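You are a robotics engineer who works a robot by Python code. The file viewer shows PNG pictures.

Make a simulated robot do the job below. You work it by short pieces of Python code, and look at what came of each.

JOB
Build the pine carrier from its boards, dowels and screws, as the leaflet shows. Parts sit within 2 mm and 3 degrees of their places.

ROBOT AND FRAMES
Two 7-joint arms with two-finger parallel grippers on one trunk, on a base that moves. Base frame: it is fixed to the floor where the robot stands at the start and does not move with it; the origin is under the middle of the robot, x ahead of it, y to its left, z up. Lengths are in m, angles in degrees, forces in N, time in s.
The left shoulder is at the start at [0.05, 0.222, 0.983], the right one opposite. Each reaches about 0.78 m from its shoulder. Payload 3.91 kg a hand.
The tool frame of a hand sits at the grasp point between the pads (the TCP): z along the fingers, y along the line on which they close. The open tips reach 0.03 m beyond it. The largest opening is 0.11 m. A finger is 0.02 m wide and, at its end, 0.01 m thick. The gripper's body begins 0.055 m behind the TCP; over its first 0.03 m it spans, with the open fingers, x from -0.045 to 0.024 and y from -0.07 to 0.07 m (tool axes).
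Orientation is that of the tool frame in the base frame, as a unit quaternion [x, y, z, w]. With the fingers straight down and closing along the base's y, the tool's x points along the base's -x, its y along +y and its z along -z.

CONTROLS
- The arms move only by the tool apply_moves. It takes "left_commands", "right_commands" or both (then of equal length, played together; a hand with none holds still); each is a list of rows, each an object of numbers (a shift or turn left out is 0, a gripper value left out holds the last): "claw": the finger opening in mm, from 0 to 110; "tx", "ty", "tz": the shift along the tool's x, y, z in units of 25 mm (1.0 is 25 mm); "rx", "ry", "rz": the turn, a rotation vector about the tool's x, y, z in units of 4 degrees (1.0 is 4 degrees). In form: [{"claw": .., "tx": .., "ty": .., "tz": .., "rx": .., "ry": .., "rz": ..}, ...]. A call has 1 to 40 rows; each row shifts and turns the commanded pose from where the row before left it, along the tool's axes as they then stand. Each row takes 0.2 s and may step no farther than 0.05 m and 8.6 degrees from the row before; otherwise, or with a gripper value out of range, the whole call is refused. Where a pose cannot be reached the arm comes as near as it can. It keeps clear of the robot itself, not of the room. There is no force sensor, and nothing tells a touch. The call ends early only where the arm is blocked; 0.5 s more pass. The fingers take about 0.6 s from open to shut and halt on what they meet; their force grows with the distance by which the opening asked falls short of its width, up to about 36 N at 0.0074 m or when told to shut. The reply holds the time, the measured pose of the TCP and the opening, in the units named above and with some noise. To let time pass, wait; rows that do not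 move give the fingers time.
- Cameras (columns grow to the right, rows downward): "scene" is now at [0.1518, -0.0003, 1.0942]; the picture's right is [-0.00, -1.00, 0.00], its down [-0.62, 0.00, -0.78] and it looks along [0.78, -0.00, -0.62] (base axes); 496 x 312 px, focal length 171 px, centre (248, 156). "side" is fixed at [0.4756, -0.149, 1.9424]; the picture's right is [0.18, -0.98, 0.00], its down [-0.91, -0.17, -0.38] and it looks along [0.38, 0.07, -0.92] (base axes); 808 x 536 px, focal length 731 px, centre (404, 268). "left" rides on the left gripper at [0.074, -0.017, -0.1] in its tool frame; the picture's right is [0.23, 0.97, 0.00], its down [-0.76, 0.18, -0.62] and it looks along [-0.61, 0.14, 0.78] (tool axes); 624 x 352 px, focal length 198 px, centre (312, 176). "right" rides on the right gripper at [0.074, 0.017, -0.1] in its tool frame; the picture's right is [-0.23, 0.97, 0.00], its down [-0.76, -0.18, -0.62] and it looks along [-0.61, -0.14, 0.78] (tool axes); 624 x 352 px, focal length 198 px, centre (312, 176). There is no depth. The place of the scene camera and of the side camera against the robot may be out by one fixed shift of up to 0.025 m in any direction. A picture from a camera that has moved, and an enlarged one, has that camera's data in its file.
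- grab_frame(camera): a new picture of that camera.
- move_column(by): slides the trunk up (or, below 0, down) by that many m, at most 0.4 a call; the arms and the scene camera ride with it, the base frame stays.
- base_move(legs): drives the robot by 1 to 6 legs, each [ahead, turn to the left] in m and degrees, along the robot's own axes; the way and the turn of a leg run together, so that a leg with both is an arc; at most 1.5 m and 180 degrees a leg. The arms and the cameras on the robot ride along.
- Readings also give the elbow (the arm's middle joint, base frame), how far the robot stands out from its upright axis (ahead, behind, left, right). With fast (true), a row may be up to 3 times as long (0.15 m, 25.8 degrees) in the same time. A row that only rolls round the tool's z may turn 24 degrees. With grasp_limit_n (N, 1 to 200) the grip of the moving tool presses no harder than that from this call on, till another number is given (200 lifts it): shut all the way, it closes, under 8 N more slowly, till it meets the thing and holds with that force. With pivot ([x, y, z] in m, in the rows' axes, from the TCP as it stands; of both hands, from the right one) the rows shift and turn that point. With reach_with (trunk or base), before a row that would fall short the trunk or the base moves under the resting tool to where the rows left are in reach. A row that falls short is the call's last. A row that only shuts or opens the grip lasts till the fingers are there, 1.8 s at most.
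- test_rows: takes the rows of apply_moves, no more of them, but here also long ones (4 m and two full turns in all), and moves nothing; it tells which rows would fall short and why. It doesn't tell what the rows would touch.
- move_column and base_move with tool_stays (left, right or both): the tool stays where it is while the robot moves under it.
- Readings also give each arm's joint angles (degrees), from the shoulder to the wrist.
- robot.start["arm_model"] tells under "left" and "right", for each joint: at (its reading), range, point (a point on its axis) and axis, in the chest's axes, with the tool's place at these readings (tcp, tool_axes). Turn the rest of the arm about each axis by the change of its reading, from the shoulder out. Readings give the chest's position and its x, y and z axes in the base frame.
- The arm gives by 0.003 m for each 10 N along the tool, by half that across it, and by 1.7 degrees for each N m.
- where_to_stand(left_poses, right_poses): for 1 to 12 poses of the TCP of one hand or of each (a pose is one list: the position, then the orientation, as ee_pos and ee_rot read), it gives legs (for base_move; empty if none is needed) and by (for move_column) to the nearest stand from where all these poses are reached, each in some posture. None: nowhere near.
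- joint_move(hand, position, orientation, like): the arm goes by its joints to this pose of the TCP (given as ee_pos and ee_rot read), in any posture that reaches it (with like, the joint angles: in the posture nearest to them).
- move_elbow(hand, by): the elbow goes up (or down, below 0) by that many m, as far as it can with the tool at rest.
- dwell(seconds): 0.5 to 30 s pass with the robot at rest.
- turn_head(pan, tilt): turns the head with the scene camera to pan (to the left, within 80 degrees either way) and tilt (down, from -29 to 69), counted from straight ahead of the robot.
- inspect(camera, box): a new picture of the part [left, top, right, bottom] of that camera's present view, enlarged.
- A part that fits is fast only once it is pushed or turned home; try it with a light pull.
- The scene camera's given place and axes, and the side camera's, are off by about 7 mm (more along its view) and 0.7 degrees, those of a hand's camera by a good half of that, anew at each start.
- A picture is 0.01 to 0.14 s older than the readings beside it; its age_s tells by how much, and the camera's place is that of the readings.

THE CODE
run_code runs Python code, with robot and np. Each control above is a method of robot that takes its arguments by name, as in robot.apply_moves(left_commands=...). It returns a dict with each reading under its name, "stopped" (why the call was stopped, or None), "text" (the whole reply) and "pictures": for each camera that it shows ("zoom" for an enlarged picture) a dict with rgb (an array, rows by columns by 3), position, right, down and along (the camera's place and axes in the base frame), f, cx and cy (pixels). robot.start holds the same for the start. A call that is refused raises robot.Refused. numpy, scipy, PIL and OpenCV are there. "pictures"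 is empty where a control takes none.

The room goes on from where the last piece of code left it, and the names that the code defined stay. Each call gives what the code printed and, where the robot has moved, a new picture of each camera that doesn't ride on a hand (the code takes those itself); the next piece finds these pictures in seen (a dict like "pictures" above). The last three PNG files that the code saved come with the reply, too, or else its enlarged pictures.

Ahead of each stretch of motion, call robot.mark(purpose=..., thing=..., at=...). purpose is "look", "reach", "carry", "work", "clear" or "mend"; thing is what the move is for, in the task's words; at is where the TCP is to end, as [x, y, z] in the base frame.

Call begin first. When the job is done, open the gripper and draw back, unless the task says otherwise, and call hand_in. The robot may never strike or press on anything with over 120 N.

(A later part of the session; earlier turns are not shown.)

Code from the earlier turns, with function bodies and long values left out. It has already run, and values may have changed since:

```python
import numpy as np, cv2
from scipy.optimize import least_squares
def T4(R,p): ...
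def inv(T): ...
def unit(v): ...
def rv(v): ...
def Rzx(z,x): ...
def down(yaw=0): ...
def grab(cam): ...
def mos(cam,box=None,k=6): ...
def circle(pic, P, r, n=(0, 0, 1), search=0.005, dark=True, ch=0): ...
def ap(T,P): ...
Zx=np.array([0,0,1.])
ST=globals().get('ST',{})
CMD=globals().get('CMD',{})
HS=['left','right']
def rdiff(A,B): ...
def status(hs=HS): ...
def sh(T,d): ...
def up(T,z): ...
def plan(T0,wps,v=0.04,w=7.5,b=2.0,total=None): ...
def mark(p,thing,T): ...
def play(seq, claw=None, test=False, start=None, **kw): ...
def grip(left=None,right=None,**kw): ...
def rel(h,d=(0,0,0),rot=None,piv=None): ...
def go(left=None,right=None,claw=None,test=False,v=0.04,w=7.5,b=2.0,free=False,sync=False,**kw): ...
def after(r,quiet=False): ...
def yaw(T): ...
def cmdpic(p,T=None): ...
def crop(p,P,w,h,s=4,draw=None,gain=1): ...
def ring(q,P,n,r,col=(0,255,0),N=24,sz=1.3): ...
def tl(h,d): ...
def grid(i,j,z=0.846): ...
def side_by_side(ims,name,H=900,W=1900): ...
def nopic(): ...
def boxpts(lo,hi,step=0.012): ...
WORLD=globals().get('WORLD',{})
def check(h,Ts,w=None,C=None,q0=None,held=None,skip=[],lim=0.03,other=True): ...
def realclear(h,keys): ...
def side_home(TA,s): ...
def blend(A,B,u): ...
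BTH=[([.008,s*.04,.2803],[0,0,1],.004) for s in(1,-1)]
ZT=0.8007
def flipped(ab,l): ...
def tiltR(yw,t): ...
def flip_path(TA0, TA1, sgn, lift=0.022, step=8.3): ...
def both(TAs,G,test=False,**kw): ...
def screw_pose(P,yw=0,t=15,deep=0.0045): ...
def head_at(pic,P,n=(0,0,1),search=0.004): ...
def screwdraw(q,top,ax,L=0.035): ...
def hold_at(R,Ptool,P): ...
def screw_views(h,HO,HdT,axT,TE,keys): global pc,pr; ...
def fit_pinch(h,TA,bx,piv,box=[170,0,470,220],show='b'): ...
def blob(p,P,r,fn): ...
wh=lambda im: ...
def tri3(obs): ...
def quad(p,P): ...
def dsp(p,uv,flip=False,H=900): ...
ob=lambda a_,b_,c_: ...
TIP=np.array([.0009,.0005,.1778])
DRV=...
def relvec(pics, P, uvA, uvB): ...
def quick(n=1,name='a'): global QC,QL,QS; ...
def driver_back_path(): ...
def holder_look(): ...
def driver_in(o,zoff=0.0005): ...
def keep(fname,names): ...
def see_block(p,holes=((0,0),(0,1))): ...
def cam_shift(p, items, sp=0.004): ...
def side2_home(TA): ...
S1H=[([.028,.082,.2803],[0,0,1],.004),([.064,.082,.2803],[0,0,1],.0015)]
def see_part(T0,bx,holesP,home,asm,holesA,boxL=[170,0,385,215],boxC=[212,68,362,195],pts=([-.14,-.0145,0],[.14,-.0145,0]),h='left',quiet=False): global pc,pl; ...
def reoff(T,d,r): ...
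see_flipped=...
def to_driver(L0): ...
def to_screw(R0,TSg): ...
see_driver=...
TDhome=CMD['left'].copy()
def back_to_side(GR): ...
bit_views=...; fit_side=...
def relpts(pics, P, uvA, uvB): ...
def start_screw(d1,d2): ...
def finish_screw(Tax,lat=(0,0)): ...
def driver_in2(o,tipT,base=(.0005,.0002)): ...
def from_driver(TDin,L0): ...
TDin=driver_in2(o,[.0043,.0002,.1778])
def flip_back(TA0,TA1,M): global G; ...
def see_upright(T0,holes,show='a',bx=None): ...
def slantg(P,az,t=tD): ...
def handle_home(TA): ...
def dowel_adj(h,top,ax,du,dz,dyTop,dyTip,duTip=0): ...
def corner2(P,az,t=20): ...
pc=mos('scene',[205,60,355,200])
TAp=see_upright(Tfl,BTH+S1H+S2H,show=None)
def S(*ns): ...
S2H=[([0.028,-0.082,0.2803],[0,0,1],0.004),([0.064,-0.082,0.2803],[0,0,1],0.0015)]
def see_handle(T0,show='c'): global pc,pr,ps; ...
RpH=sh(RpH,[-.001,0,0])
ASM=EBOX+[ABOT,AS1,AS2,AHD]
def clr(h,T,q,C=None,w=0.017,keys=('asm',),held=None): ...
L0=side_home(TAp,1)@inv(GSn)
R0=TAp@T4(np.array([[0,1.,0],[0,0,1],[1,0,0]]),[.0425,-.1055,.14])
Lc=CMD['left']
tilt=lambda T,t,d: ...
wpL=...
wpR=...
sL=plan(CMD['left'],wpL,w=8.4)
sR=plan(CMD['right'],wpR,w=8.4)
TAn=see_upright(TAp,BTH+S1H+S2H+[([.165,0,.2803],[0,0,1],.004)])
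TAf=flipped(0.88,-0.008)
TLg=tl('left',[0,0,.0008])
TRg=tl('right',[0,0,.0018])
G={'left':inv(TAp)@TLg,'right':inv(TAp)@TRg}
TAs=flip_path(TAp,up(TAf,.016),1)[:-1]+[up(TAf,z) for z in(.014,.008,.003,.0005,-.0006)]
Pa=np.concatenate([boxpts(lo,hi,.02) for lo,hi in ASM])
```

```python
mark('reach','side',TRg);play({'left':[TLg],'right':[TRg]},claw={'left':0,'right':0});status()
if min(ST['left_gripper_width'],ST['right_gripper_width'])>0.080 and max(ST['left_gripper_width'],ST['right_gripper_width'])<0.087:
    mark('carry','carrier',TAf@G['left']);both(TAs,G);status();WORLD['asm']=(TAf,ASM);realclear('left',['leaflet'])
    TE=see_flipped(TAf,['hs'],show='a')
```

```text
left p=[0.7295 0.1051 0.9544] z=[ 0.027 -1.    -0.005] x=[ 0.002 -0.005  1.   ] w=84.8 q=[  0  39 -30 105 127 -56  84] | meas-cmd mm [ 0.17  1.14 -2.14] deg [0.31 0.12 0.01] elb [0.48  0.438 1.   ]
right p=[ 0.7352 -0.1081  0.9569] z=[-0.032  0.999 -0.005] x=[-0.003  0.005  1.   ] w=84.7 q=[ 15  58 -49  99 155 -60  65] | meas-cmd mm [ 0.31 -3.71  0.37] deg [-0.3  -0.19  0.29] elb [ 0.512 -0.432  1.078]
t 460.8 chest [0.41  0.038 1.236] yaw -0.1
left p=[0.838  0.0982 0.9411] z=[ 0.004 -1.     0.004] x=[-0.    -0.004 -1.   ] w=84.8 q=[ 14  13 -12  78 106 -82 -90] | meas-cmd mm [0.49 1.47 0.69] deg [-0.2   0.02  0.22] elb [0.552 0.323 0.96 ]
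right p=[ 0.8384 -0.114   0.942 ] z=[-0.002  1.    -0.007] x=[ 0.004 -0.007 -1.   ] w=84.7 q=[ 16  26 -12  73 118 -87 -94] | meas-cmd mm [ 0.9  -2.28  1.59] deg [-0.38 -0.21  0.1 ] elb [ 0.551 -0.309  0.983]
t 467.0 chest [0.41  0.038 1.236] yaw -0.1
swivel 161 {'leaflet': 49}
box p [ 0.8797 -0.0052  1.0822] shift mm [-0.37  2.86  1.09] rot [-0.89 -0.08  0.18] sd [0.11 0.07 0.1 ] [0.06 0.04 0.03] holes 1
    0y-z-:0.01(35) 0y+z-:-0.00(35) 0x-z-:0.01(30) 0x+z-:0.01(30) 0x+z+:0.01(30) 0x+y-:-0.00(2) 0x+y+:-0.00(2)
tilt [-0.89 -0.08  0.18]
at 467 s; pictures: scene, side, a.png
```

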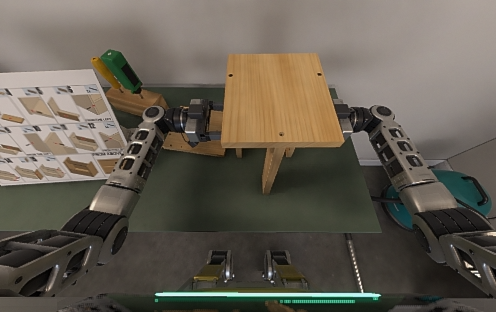

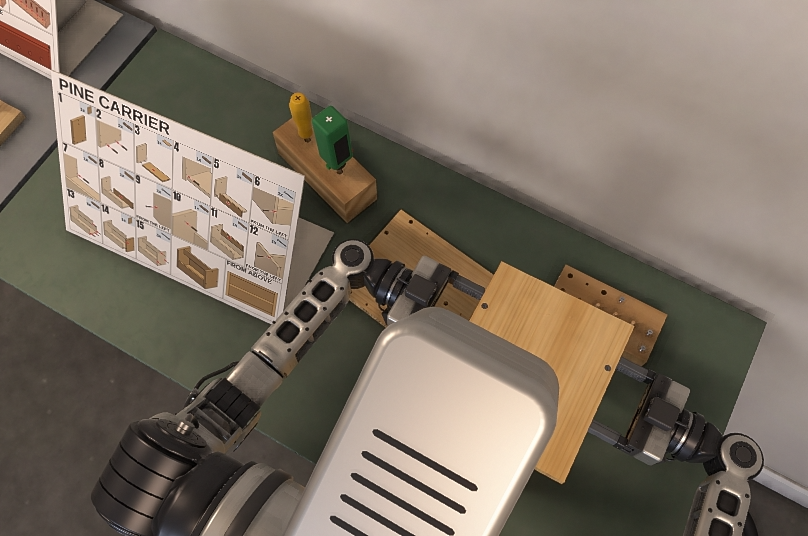

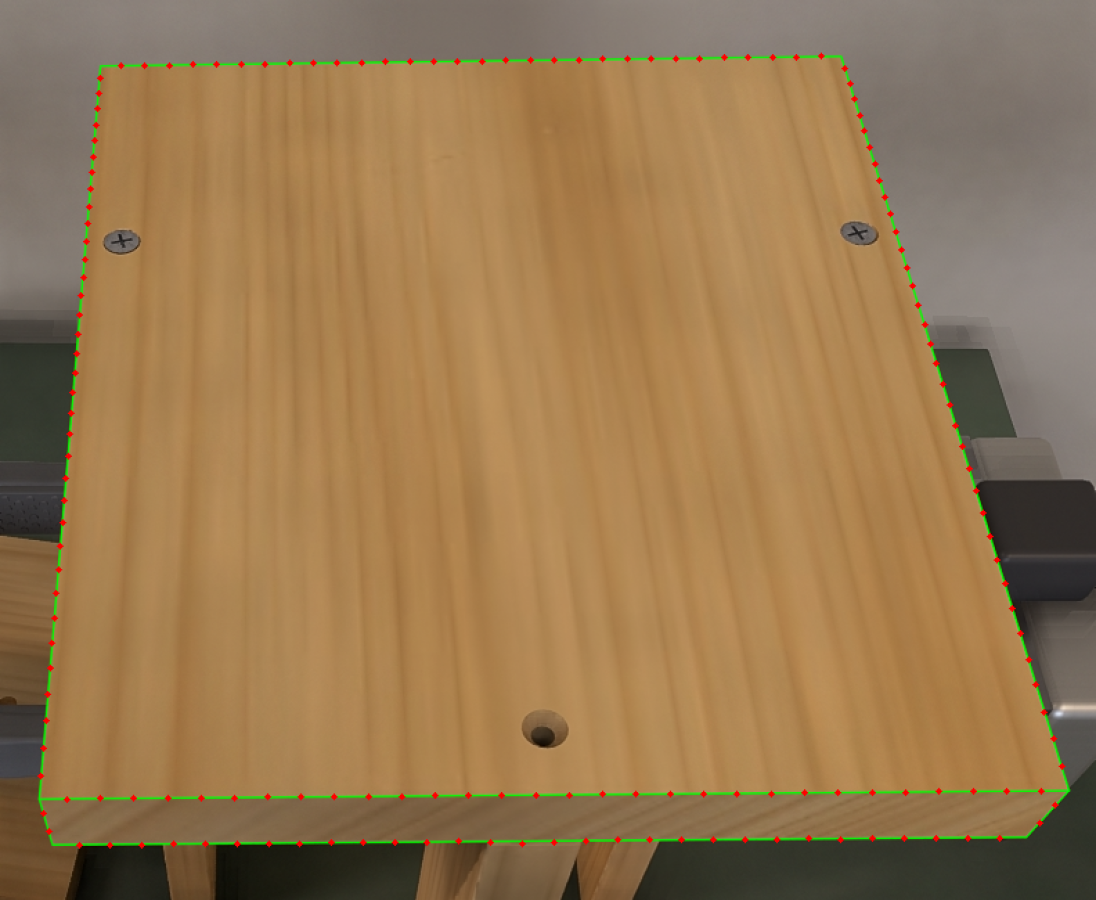

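```python
GLs=CMD['left'].copy();GRs=CMD['right'].copy()
PS=grid(2,3,.8392)+[-.0017,-.0004,0];TSg=screw_pose(PS,yw=30,t=20,deep=.004)
def to_driver(L0):
    return [(sh(L0,[0,.002,.001]),.0007),(T4(rv([20,0,0])@L0[:3,:3],L0[:3,3]+[0,.028,.014]),0.016),T4(rv([55,0,0])@L0[:3,:3],[L0[0,3]+.005,0.165,1.02]),T4(down(-62),[0.88,0.24,1.13]),up(TDhome,0.13),(up(TDhome,0.088),0.02)]
def to_screw(R0,TSg):
    return [(sh(R0,[0,-.002,.001]),.0007),(T4(rv([-10,0,0])@R0[:3,:3],R0[:3,3]+[0,-.04,.006]),0.022),T4(blend(R0,TSg,0.45)[:3,:3],[0.95,-0.185,0.96]),up(TSg,0.06),(up(TSg,0.02),0.015)]
sL=plan(GLs,to_driver(GLs),w=8.4);sR=plan(GRs,to_screw(GRs,TSg),w=8.4)
check('left',sL,w=.104,other=False,lim=0.05);check('right',sR[:8],w=.104,other=False,lim=0.045);check('right',sR[6:],w=.06,other=False,lim=0.045)
r=play({'left':sL,'right':sR},test=True);nopic()
print([clr('left',T,ST['left_joint angles'],w=.104,keys=('asm',)).get('fing-asm') for T in sL])
print([clr('right',T,ST['right_joint angles'],w=.104,keys=('asm',)).get('fing-asm') for T in sR])
```

```text
left 25 rows, end q [ 92.  37. -89.  44.  89. -93. -12.] limit margin 19 err 0.000 | fore-leaflet 38@5, cam-table 35@0, cam-B 19@0, fing-asm 9@0, wrist-leaflet 34@5, fing-drivers 27@24
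right 8 rows, end q [ 22.  34. -13.  77. 106. -79. -76.] limit margin 27 err 0.000 | cam-table 35@0, fing-asm 9@0
right 14 rows, end q [ 58.  19. -61.  56.  56. -66.   0.] limit margin 32 err 0.000 | fing-asm 26@0, body-asm 36@8, cam-asm 31@11, fore-asm 36@13, fing-block 21@13
25 rows: every row is in reach
[9, 9, 9, 9, 9, 10, 16, 25, 35, 45, None, None, None, None, None, None, None, None, None, None, None, None, None, None, None]
[9, 9, 9, 9, 9, 16, 23, 25, 27, 32, 41, 42, 44, 45, None, None, None, None, None, None]
at 467 s; pictures: scene, side
```

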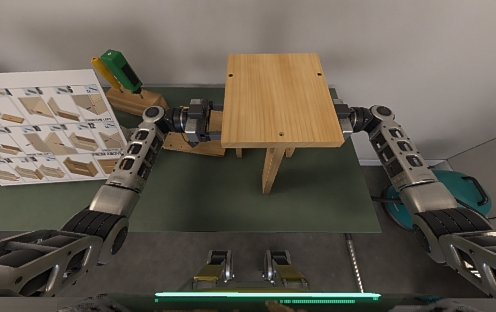

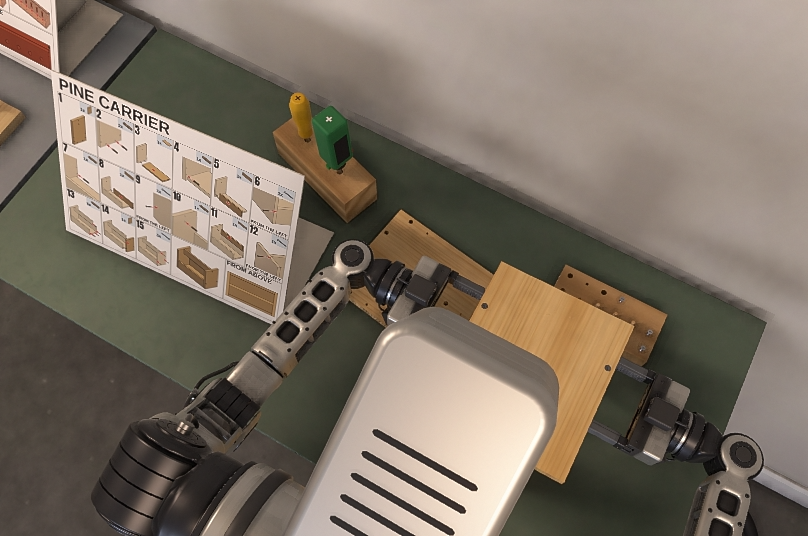

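```python
mark('reach','screw',TSg)
play({'left':sL,'right':sR},claw={'left':{0:104,10:62},'right':{0:104,7:17}});status()
realclear('right',['asm']);realclear('left',['leaflet'])
TE=see_flipped(TAf,['hs'])
pr=cmdpic(mos('right',[255,60,375,165]));o=head_at(pr,PS);print('screw',(o[0]-PS)*1e3,o[1:3])
its=[]
for ij,r_ in(((2,2),.0045),((2,0),.0045),((2,1),.0025),((1,1),.0025),((0,1),.0045)):
    P=grid(*ij,z=0.831);u=pr.p(P)
    if 20<u[0]<pr.rgb.shape[1]-20 and 20<u[1]<pr.rgb.shape[0]-20:
        c=circle(pr,P,r_,search=0.004)
        if c: print(ij,((c[0]-P)*1e3).round(2),'r %.2f q %.2f'%(c[1]*1e3,c[2]))
Pm,ang,r_=see_driver()
q=crop(pr,PS,240,240,3);ring(q,o[0],[0,0,1],.004,(255,0,0));side_by_side([pr,q,r_.astype(np.uint8)],'a',H=700)
```

```text
left p=[0.9973 0.4117 1.0664] z=[-0.003  0.003 -1.   ] x=[-0.944  0.329  0.004] w=61.9 q=[ 88  37 -79  43  82 -96 -13] | meas-cmd mm [-1.06  0.46 -1.42] deg [-0.04  0.26 -0.11] elb [0.711 0.42  1.228]
right p=[ 1.0221 -0.1007  0.8847] z=[ 0.301  0.17  -0.938] x=[-0.81  -0.473 -0.346] w=16.8 q=[ 53  15 -48  56  46 -71  -4] | meas-cmd mm [1.64 0.31 1.04] deg [-0.11 -0.33  0.21] elb [ 0.699 -0.249  1.072]
t 472.7 chest [0.41  0.038 1.233] yaw -0.1
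swivel -132 {'asm': 32}
swivel 101 {'leaflet': 141}
box p [ 0.881  -0.0095  1.0811] shift mm [ 1.03 -1.67  0.34] rot [-0.03  0.23  0.13] sd [0.11 0.07 0.1 ] [0.06 0.04 0.03] holes 1
    0y-z-:-0.00(35) 0y+z-:0.01(35) 0x-z-:0.00(30) 0x+z-:0.04(30) 0x+z+:-0.01(30) 0x+y-:0.02(2) 0x+y+:-0.02(2)
tilt [-0.03  0.23  0.13]
screw [-1.1675 -0.2305  0.    ] (np.float64(0.003911245214420633), np.float64(1.0))
(2, 2) [-3.46 -1.08  0.  ] r 4.47 q 1.00
driver top off [-3.77  4.63  0.  ] turn 0.6 cross 10.2
at 473 s; pictures: scene, side, a.png
```

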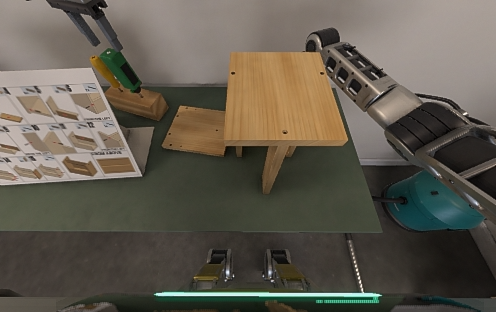

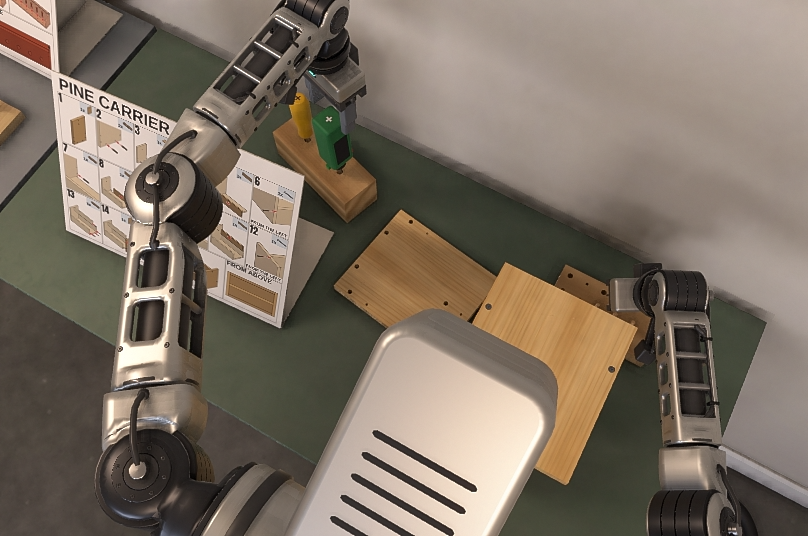

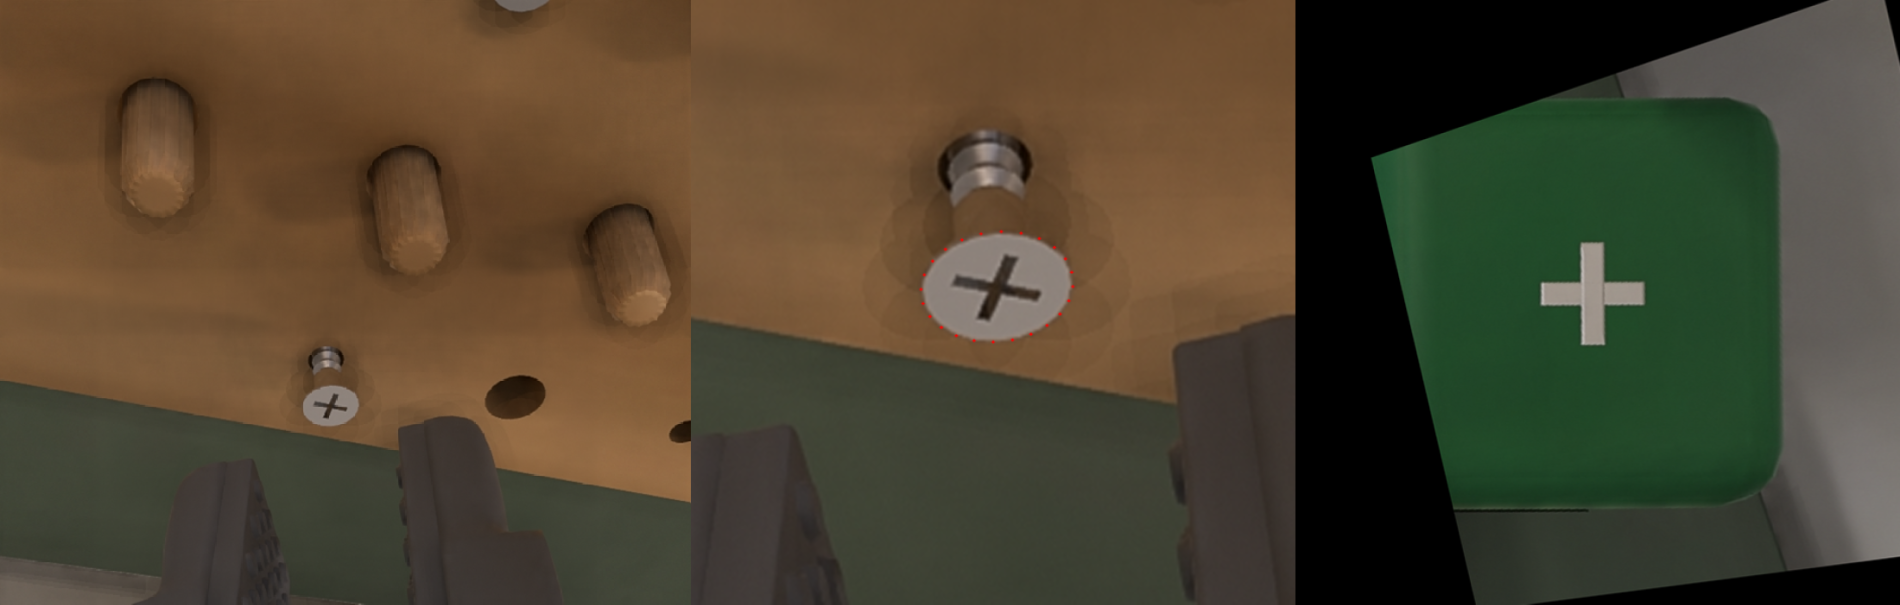

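```python
print(ap(TDin,TIP),ap(TDhome,[0,0,.1778]),Pm)
tipW=ap(TDhome,[0,0,.1778]);ax=unit(tipW-Pm);Rr=rv(np.degrees(np.cross(TDhome[:3,2],ax)));TDg=T4(Rr@TDhome[:3,:3],tipW+Rr@(TDhome[:3,3]-tipW));print(rdiff(TDg,TDhome),TDg[:3,3])
PS2=PS+TSg[:3,1]*.0004+[0,0,-.0008];TSg=screw_pose(PS2,yw=30,t=20,deep=.004)
mark('reach','screw',TSg)
go(left=[(TDg@T4(np.eye(3),[0,0,-.06]),.012),(TDg@T4(np.eye(3),[0,0,-.01]),.016),(TDg,.008)],right=[(up(TSg,.006),.006),(TSg,.003)],b=1.5)
grip(right=0,grasp_limit_n=15);grip(left=0,grasp_limit_n=200);status();realclear('right',['asm'])
pr=cmdpic(mos('right',[275,95,355,165]));pl=cmdpic(mos('left',[250,60,380,200]));side_by_side([pr,pl],'a',H=700)
```

```text
[0.9991 0.4098 0.8025] [0.9986 0.4119 0.802 ] [0.9946 0.4157 1.0258]
[-1.1847 -0.9644 -0.0051] [0.9954 0.4149 0.9797]
left p=[0.9953 0.4137 0.9783] z=[ 0.016 -0.018 -1.   ] x=[-0.945  0.327 -0.021] w=41.7 q=[ 78  37 -78  43  81 -86 -14] | meas-cmd mm [-0.1  -1.16 -1.46] deg [-0.05  0.12 -0.01] elb [0.705 0.425 1.19 ]
right p=[ 1.022  -0.1024  0.8641] z=[ 0.3    0.17  -0.939] x=[-0.81  -0.474 -0.345] w=6.1 q=[ 52  14 -48  52  45 -68  -6] | meas-cmd mm [ 1.78 -1.68  1.3 ] deg [-0.12 -0.25  0.23] elb [ 0.702 -0.244  1.065]
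t 476.7 chest [0.41  0.038 1.233] yaw -0.1
swivel -132 {'asm': 33}
at 477 s; pictures: scene, side, a.png
```

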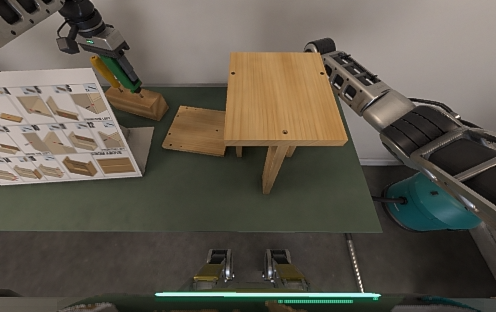

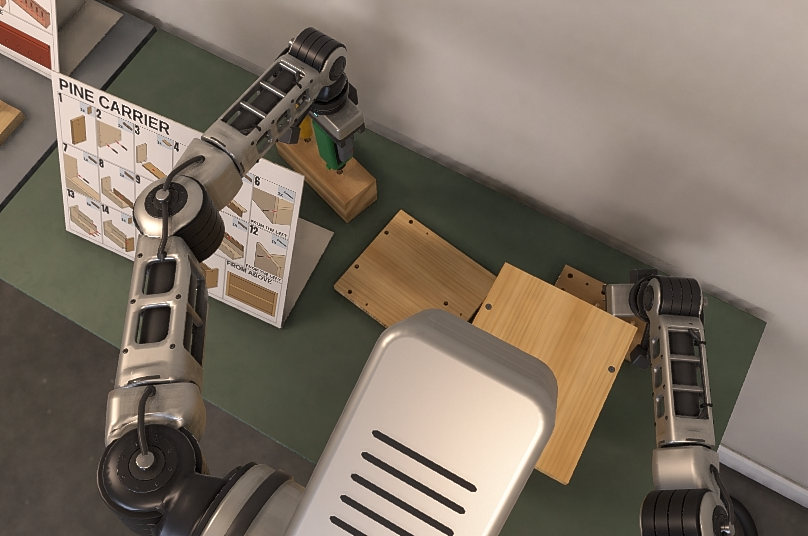

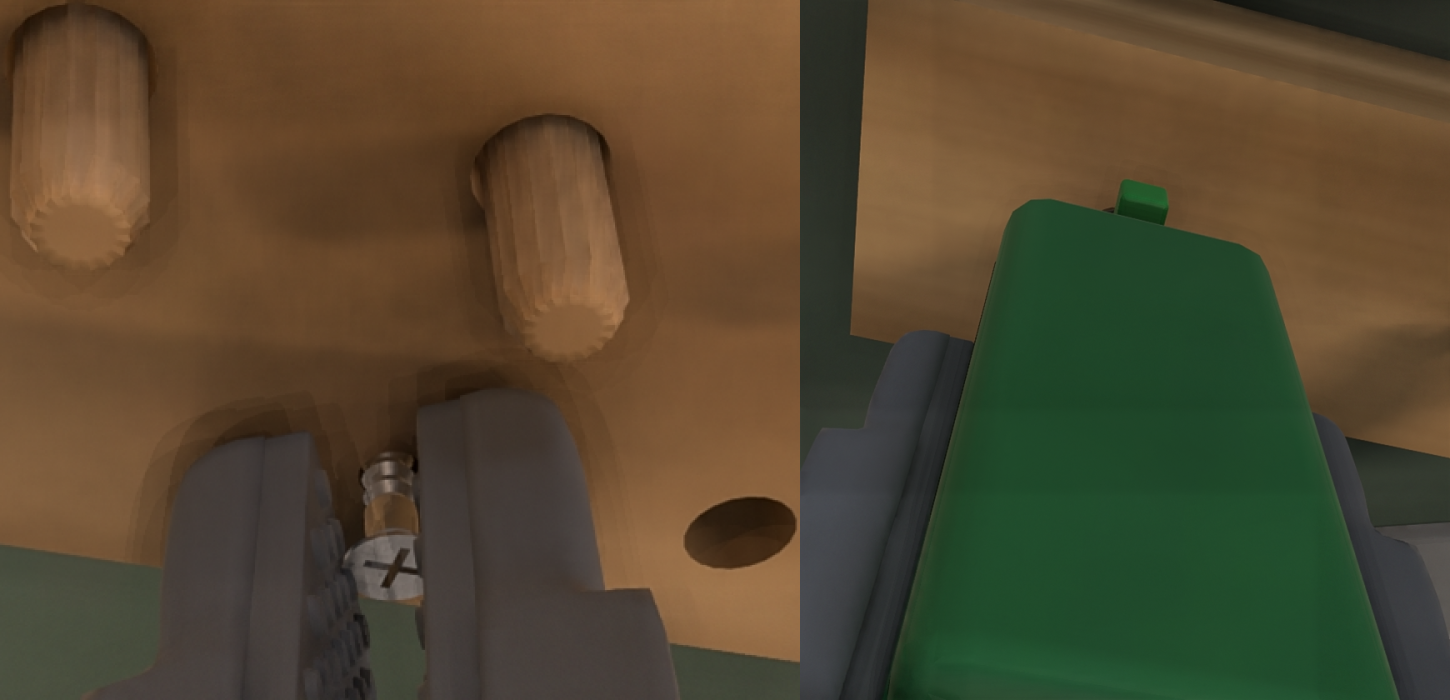

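```python
HdT=ap(inv(CMD['right']),PS2);axT=CMD['right'][:3,:3].T@[0,0,-1.];print(HdT,axT)
HO=ap(TE,[.196,0,-.016]);print('HO',HO);WORLD['asm']=(TE,ASM)
THs=hold_at(tiltR(85,20),HdT,HO+[0,0,.042])
wpR=[(rel('right',[0,0,.004]),.003),(rel('right',[0,0,.04]),.012),T4(tiltR(42,20),[1.01,-.115,1.06]),T4(tiltR(58,20),[.93,-.10,1.20]),T4(tiltR(78,20),[.77,-.04,1.205]),(up(THs,.012),.03),(THs,.008)]
wpL=[(rel('left',[0,0,.004]),.004),(T4(TDhome[:3,:3],[.998,.412,1.07]),.018),T4(down(-25),[.985,.36,1.14]),T4(down(-55),[.86,.23,1.30])]
sL=plan(CMD['left'],wpL,w=8.4);sR=plan(CMD['right'],wpR,w=8.4)
SCR=(T4(Rzx(axT,[1,0,0]),HdT),[([-.004,-.004,0],[.004,.004,.035])])
check('left',sL[7:],held=DRV,other=False,lim=0.05);check('right',sR[3:],held=SCR,other=False,lim=0.045)
r=play({'left':sL,'right':sR},test=True);nopic()
```

```text
[0.    0.    0.026] [0.342  0.     0.9397]
HO [ 0.685  -0.01    1.0979]
left 10 rows, end q [ 129.   35. -100.   79.  119. -108.   -9.] limit margin 7 err 0.000 | fing-drivers 32@0, held-drivers -17@0
right 21 rows, end q [105.  42. -78. 134. 110. -78.  10.] limit margin 10 err 0.000 | fore-asm 31@0, cam-asm 29@0, fing-block 23@0, held-table 25@0, held-block -5@0, body-asm 45@4, held-asm 7@20, body-chest 32@19, fing-asm 35@20
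24 rows: every row is in reach
at 477 s; pictures: scene, side
```

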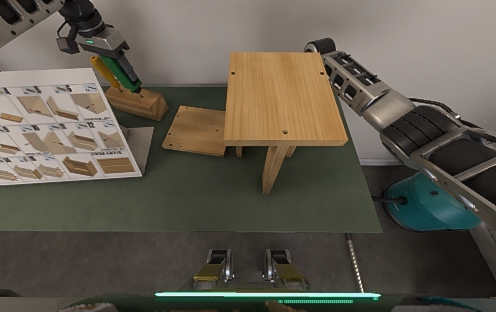

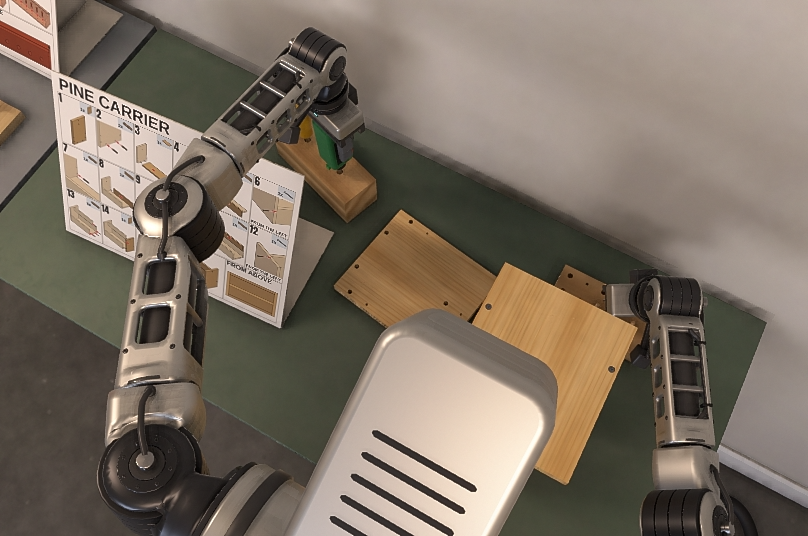

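```python
wpR[1]=(rel('right',[0,0,.052]),.012);wpL[1]=(T4(TDhome[:3,:3],[.998,.412,1.085]),.018)
sL=plan(CMD['left'],wpL,w=8.4);sR=plan(CMD['right'],wpR,w=8.4)
tl_=np.array([ap(T,[0,0,.1778]) for T in sL]);tr_=np.array([ap(T,HdT+axT*.035) for T in sR])
okL=np.abs(tl_[tl_[:,2]<.885][:,:2]-tl_[0,:2]).max();okR=np.abs(tr_[tr_[:,2]<.838][:,:2]-tr_[0,:2]).max();print(okL,okR)
if okL<.0015 and okR<.0003:
    mark('carry','screw',THs);play({'left':sL,'right':sR});status()
    screw_views('right',HO,HdT,axT,TE,['hs'])
```

```text
0.0005483041303483427 0.0
left p=[0.8593 0.2298 1.2991] z=[ 0.004  0.001 -1.   ] x=[-0.574  0.819 -0.001] w=41.7 q=[ 128   36  -99   80  118 -108   -8] | meas-cmd mm [-0.73 -0.18 -0.92] deg [ 0.07 -0.25  0.06] elb [0.665 0.416 1.391]
right p=[ 0.684  -0.0189  1.1627] z=[ 0.032  0.339 -0.94 ] x=[-0.083 -0.937 -0.341] w=6.1 q=[ 82  34 -56 135 101 -96  16] | meas-cmd mm [-0.25 -0.07 -1.63] deg [-0.1 -0.1 -0.1] elb [ 0.714 -0.338  1.211]
t 482.0 chest [0.41  0.038 1.238] yaw -0.1
hole by hand cam (array([ 1.84, -0.14,  0.  ]), np.float64(4.19), np.float64(0.9305555555555556)) by head (array([-0.07, -0.  ,  0.  ]), np.float64(4.15), np.float64(0.6944444444444444))
at 482 s; pictures: scene, side, a.png
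```

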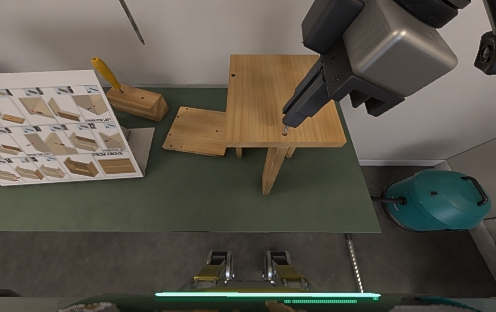

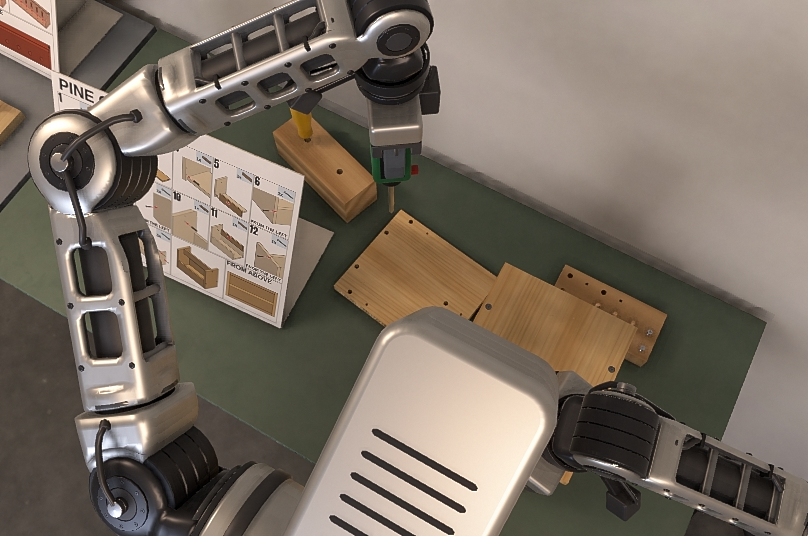

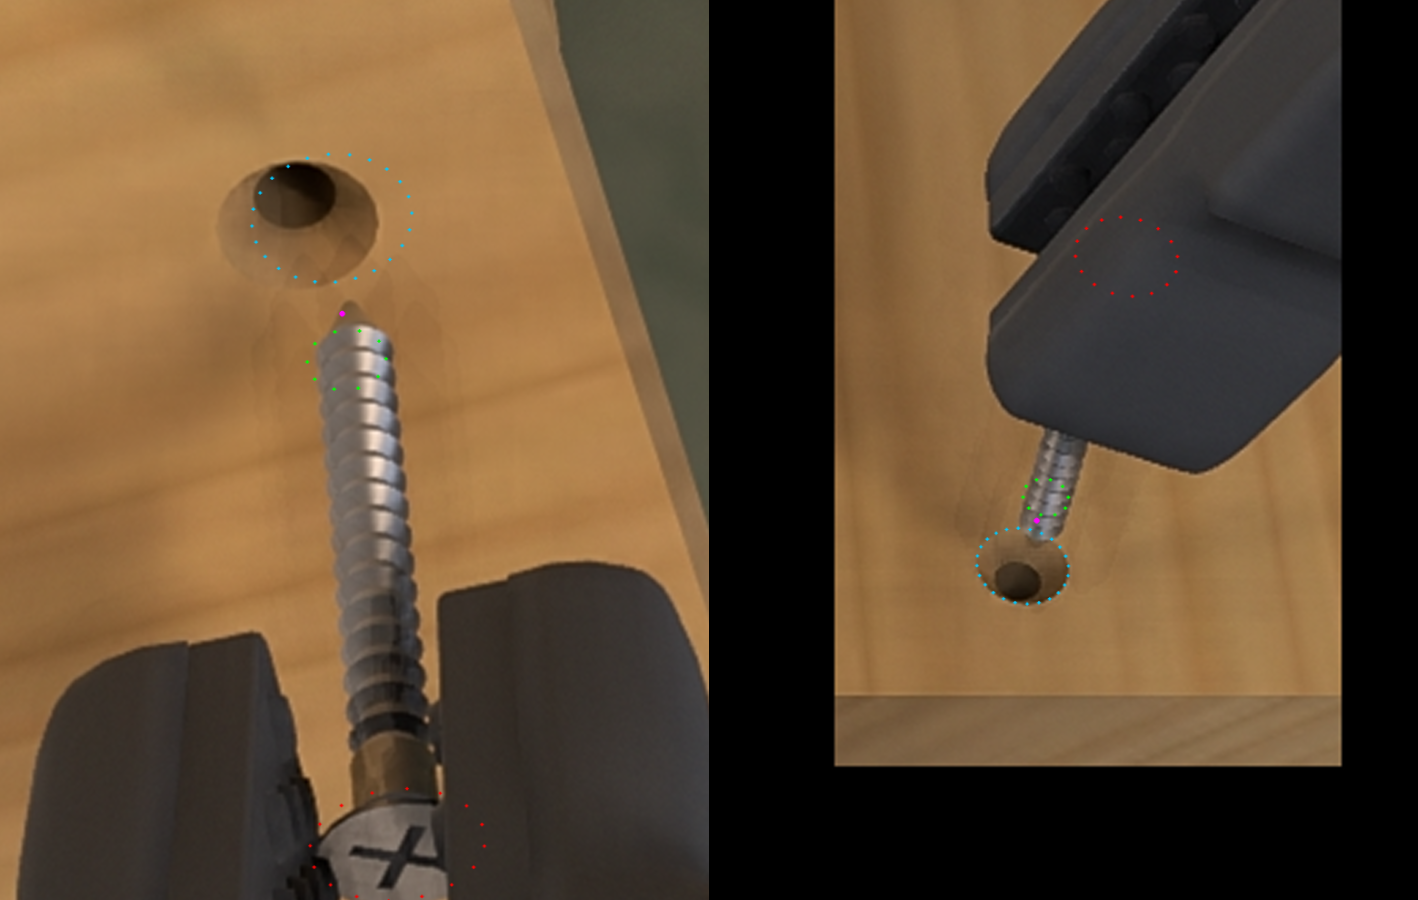

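```python
top=ap(CMD['right'],HdT);ax=CMD['right'][:3,:3]@axT
qs=[crop(p,top+ax*0.025,260,330,3) for p in(pr,pc)];k=990/900
d,res=relvec(qs,HO,[np.array([297,224])*k,np.array([314,566])*k],[np.array([349,301])*k,np.array([329,547])*k]);print('tip from hole',d*1e3,res)
# head centre in the hand camera against the tip
def hd(x): 
    tip=HO+[.00184,-.00014,0]+d;a_=unit(np.r_[x,1.]);return qs[0].p(tip+a_*.035)-np.array([397,856])*k
s=least_squares(hd,[0,0],x_scale=.01);print('lean deg (a,l)',np.degrees(s.x))
```

```text
tip from hole [-2.2864  0.2008  6.4777] [ 0.7 -0.9 -0.8 -1.9]
lean deg (a,l) [1.3685 2.134 ]
at 482 s; pictures: none, as the robot has not moved
```

```python
tipC=HO+[.00184,-.00014,0]+d
rot=np.degrees(np.cross(unit([np.radians(1.3),np.radians(1.5),1]),Zx))
Tc=rel('right',-d,rot=rot,piv=tipC)   # tip at the hole's mouth
mark('carry','screw',up(Tc,-.0145))
go(right=[(up(Tc,.003),.002),(up(Tc,-.004),.002),(up(Tc,-.0145),.003)],b=1.3);status(['right'])
HdT2=ap(inv(CMD['right']),HO+[.00184,-.00014,.0205]);screw_views('right',HO,HdT2,CMD['right'][:3,:3].T@[0,0,-1.],TE,['hs'])
```

```text
right p=[ 0.6851 -0.0215  1.1426] z=[ 0.051  0.359 -0.932] x=[-0.073 -0.929 -0.362] w=6.1 q=[ 78  37 -57 137  96 -94  14] | meas-cmd mm [-0.1  -0.86 -0.47] deg [-0.37 -0.01  0.02] elb [ 0.704 -0.35   1.199]
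t 484.3 chest [0.41  0.038 1.238] yaw -0.1
hole by hand cam (array([ 0.76, -2.61,  0.  ]), np.float64(4.13), np.float64(0.8472222222222222)) by head (array([0.05, 0.01, 0.  ]), np.float64(4.14), np.float64(0.7083333333333334))
at 484 s; pictures: scene, side, a.png
```

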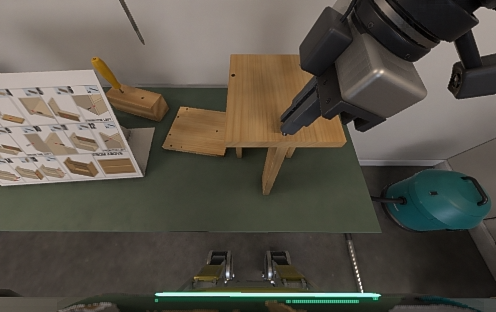

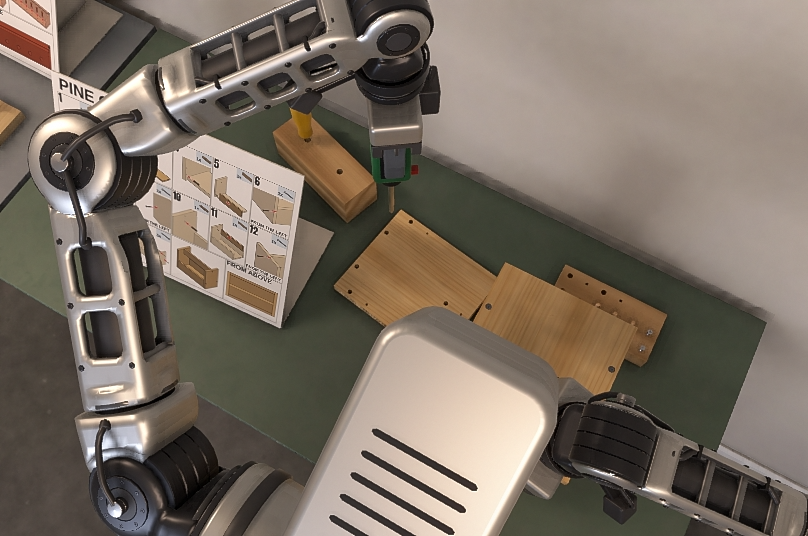

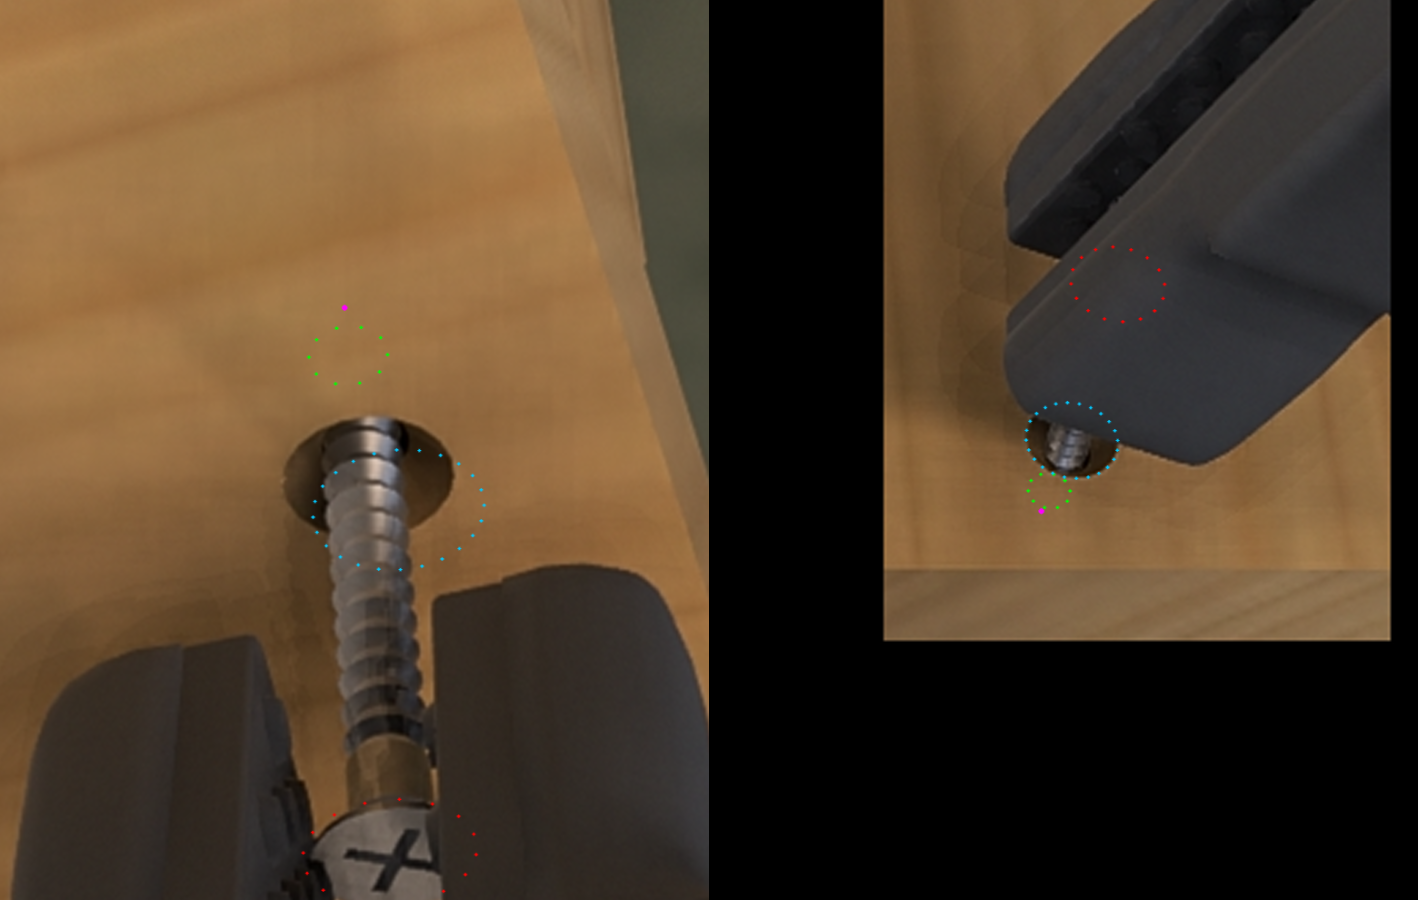

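```python
GR=TE@G['right'];GR=T4(GRs[:3,:3],GR[:3,3]);print(GR[:3,3],GRs[:3,3])
wpR=[(rel('right',[0,0,.0005]),.00025),(rel('right',[0,-0.012,0.025]),0.016),T4(tiltR(90,40),[0.745,-0.16,1.15]),T4(tiltR(90,65),[0.80,-0.185,1.06]),sh(GR,[0,-0.06,0.02]),(sh(GR,[0,-0.035,0]),0.02),(GR,0.014)]
TIP=np.array([.001,.0005,.1778])
TDh=hold_at(down(-85),TIP,HO+[0,0,.027])
wpL=[(sh(CMD['left'],[0,0,.002]),.0004),(T4(down(-72),[.76,.11,1.325]),.025),(up(TDh,.014),.02),(TDh,.006)]
sL=plan(CMD['left'],wpL,w=8.4);sR=plan(CMD['right'],wpR,w=8.4)
check('left',sL,held=DRV,other=False,lim=0.05);check('right',sR[5:],w=.104,other=False,lim=0.045)
print([clr('right',T,ST['right_joint angles'],w=.104,keys=('asm',)).get('fing-asm') for T in sR])
n=max(len(sL),len(sR));print([int(np.linalg.norm(sL[min(i,len(sL)-1)][:2,3]-sR[min(i,len(sR)-1)][:2,3])*1e3) for i in range(n)])
r=play({'left':sL,'right':sR},test=True);nopic()
```

```text
[ 0.8381 -0.1134  0.9413] [ 0.8375 -0.1117  0.9404]
left 23 rows, end q [ 129.    6.  -79.   92.  130. -100.    9.] limit margin 7 err 0.000 | held-asm 27@22, body-chest 29@20, cam-chest 46@20
right 15 rows, end q [ 16.  24. -10.  72. 116. -88. -94.] limit margin 8 err 0.000 | fing-asm 9@13, cam-table 36@12
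[14, 15, 18, 27, 35, 34, 28, 35, 40, 42, 48, None, 48, 45, 38, 26, 14, 9, 9, 9]
[305, 305, 306, 310, 321, 334, 342, 345, 341, 328, 316, 302, 287, 273, 256, 234, 214, 197, 187, 184, 184, 184, 184]
23 rows: left hand would fall short: row 16, 17, 18, 19, 20 (row 16: the arm would meet the robot's body; short by 0.006 m and 1.0 degrees; no clear posture reaches the last pose from here; it does with the base -0.1 m ahead and 0.0 to the left; it does with the tool turned by [7.0, 29.0, 0.0] degrees about the base axes; with reach_with the robot looks for a place from which the rows are in reach)
at 484 s; pictures: scene, side
```

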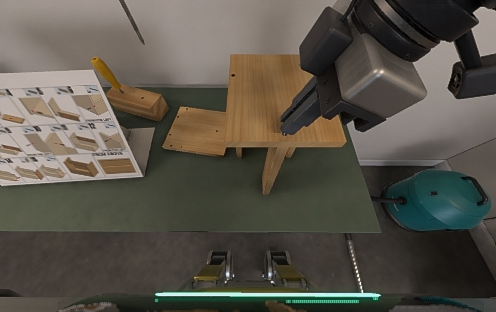

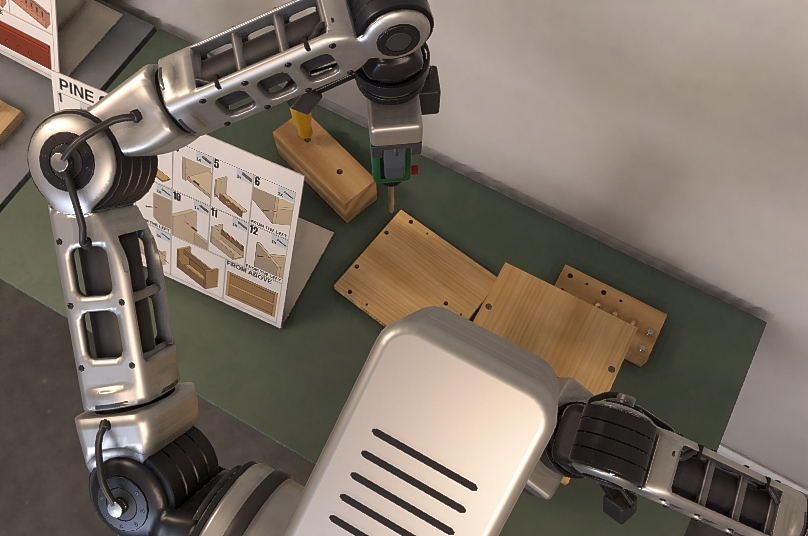

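```python
for yw in(-100,-120,-140,-160,-180,-50,-20):
    TDh=hold_at(down(yw),TIP,HO+[0,0,.027])
    wpL=[(T4(down((-55+yw)/2),[.76,.11,1.325]),.025),(up(TDh,.014),.02),(TDh,.006),(up(TDh,-.045),.01)]
    print(yw,end=' ');r=play({'left':plan(CMD['left'],wpL,w=8.4)},test=True)
nopic()
```

```text
-100 23 rows: left hand would fall short: row 12, 13, 14, 15 (row 12: the arm would meet the robot's body; short by 0.012 m and 2.0 degrees; no clear posture reaches the last pose from here; it does with the base -0.1 m ahead and 0.0 to the left; it does with the tool turned by [-4.0, 14.0, 0.0] degrees about the base axes; with reach_with the robot looks for a place from which the rows are in reach)
-120 23 rows: left hand would fall short: row 12, 13, 14, 15, 16 (row 12: the arm would meet the robot's body; short by 0.019 m and 4.0 degrees; no clear posture reaches the last pose from here; it does with the base -0.1 m ahead and 0.0 to the left; it does with the tool turned by [-10.0, 11.0, 0.0] degrees about the base axes; with reach_with the robot looks for a place from which the rows are in reach)
-140 23 rows: left hand would fall short: row 12, 13, 14, 15 (row 12: the arm would meet the robot's body; short by 0.019 m and 6.0 degrees; no clear posture reaches the last pose from here; it does with the base -0.1 m ahead and 0.0 to the left; it does with the tool turned by [-5.0, 14.0, 0.0] degrees about the base axes; with reach_with the robot looks for a place from which the rows are in reach)
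-160 23 rows: left hand would fall short: row 12, 13, 14, 15 (row 12: the arm would meet the robot's body; short by 0.014 m and 5.0 degrees; no clear posture reaches the last pose from here; it does with the base -0.1 m ahead and 0.0 to the left; it does with the tool turned by [-22.0, 21.0, 0.0] degrees about the base axes; with reach_with the robot looks for a place from which the rows are in reach)
-180 24 rows: left hand would fall short: row 15, 16 (row 15: the arm would meet the robot's body; short by 0.012 m and 6.0 degrees; the last pose is in reach with the trunk moved by -0.2 m; with reach_with the robot looks for a place from which the rows are in reach)
-50 23 rows: left hand would fall short: row 11, 12, 13, 14, 15, 16 (row 11: the arm would meet the robot's body; short by 0.007 m and 0.0 degrees; the last pose is in reach with the trunk moved by -0.2 m; with reach_with the robot looks for a place from which the rows are in reach)
-20 23 rows: left hand would fall short: row 10, 11, 12, 13, 14, 15, 16 (row 10: the arm would meet the robot's body; short by 0.015 m and 2.0 degrees; the last pose is in reach with the trunk moved by -0.2 m; with reach_with the robot looks for a place from which the rows are in reach)
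at 484 s; pictures: scene, side
```

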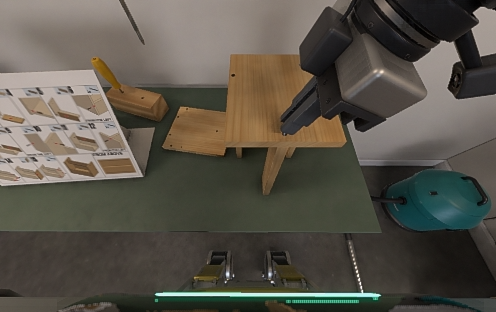

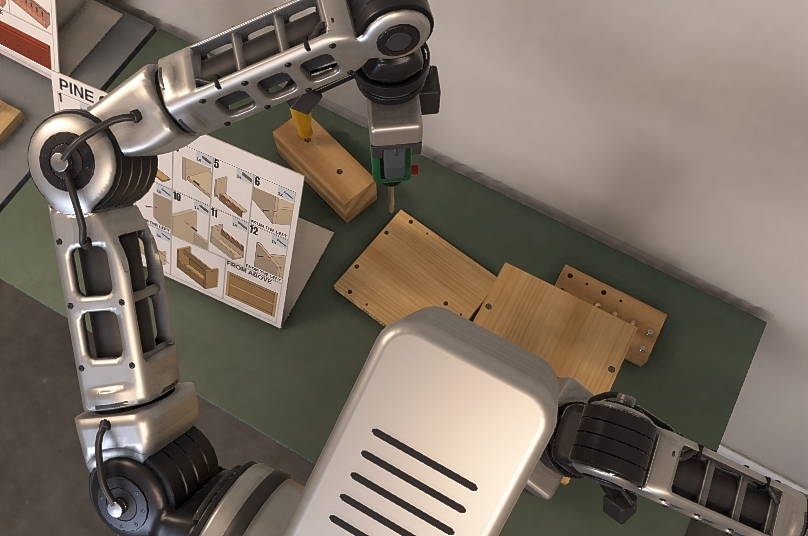

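```python
TDh=hold_at(down(-85),TIP,HO+[0,0,.027])
mark('reach','screw',TDh)
after(robot.turn_head(pan=0,tilt=36));status();print(grab('scene').T[:3,3])
wpL=[(sh(CMD['left'],[0,0,.002]),.0004),(T4(down(-72),[.76,.11,1.325]),.025),(up(TDh,.014),.02),(TDh,.006)]
r=play({'left':plan(CMD['left'],wpL+[(up(TDh,-.045),.01)],w=8.4),'right':sR},test=True)
```

```text
left p=[0.8592 0.2298 1.2991] z=[ 0.004  0.001 -1.   ] x=[-0.574  0.819 -0.001] w=41.7 q=[ 128   36  -99   80  118 -108   -8] | meas-cmd mm [-0.82 -0.21 -0.87] deg [ 0.07 -0.25  0.06] elb [0.665 0.416 1.391]
right p=[ 0.6851 -0.0214  1.1428] z=[ 0.052  0.359 -0.932] x=[-0.074 -0.929 -0.362] w=6.1 q=[ 78  37 -57 137  96 -94  14] | meas-cmd mm [-0.05 -0.82 -0.3 ] deg [-0.37 -0.04  0.  ] elb [ 0.704 -0.35   1.199]
t 485.6 chest [0.41  0.038 1.238] yaw -0.1
[0.5748 0.0456 1.358 ]
28 rows: every row is in reach
at 486 s; pictures: scene, side
```

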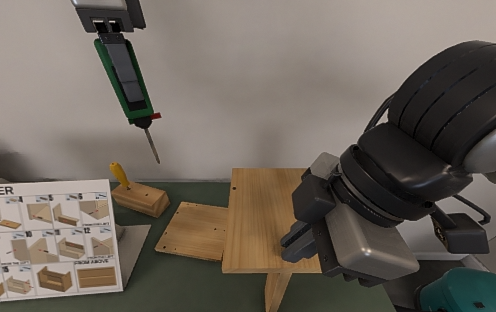

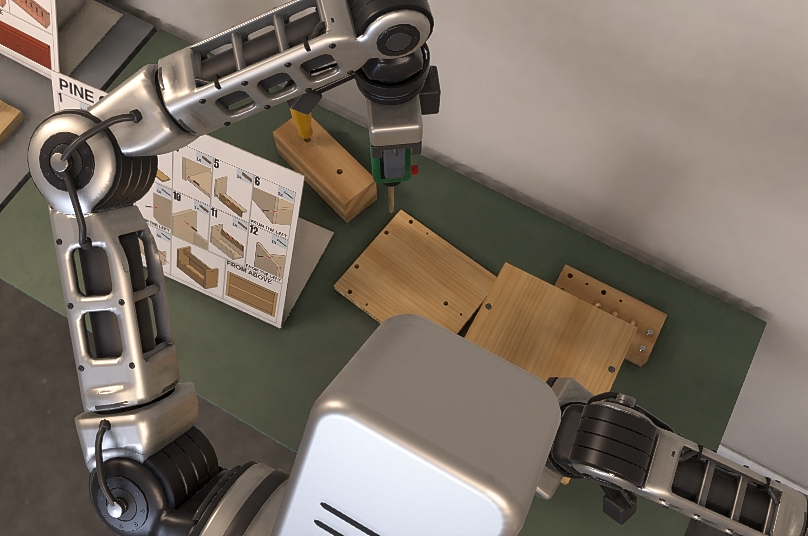

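```python
sL=plan(CMD['left'],wpL,w=8.4)
mark('reach','screw',TDh)
play({'left':sL,'right':sR},claw={'right':{0:18,7:104}},grasp_limit_n=200);status()
MR=fit_side('right',side2_home(TE))
bit_views(HO,.018)
```

```text
left p=[ 0.6848 -0.0123  1.3004] z=[-0.001  0.    -1.   ] x=[-0.089  0.996  0.   ] w=41.7 q=[137   6 -88  92 137 -95   4] | meas-cmd mm [ 0.17 -1.3  -2.3 ] deg [0.   0.04 0.12] elb [0.663 0.272 1.451]
right p=[ 0.8385 -0.1153  0.9426] z=[-0.003  1.    -0.005] x=[ 0.001 -0.005 -1.   ] w=103.4 q=[  24   40  -39   73  142  -74 -105] | meas-cmd mm [ 0.41 -1.85  1.25] deg [-0.29 -0.08  0.17] elb [ 0.57  -0.365  1.032]
t 490.8 chest [0.409 0.036 1.235] yaw -0.1
box p [ 0.8388 -0.0911  0.9413] shift mm [0.68 0.63 0.  ] rot [0.16 0.08 0.  ] sd [0.08 0.2  0.1 ] [0.18 0.09 0.29] holes 0
    0y-z-:0.00(22) 0y+z-:0.00(19)
[[ 1.     -0.0056 -0.0023  0.    ]
 [ 0.0056  1.      0.0023 -0.0006]
 [ 0.0023 -0.0023  1.      0.0223]
 [ 0.      0.      0.      1.    ]]
at 491 s; pictures: scene, side, a.png
```

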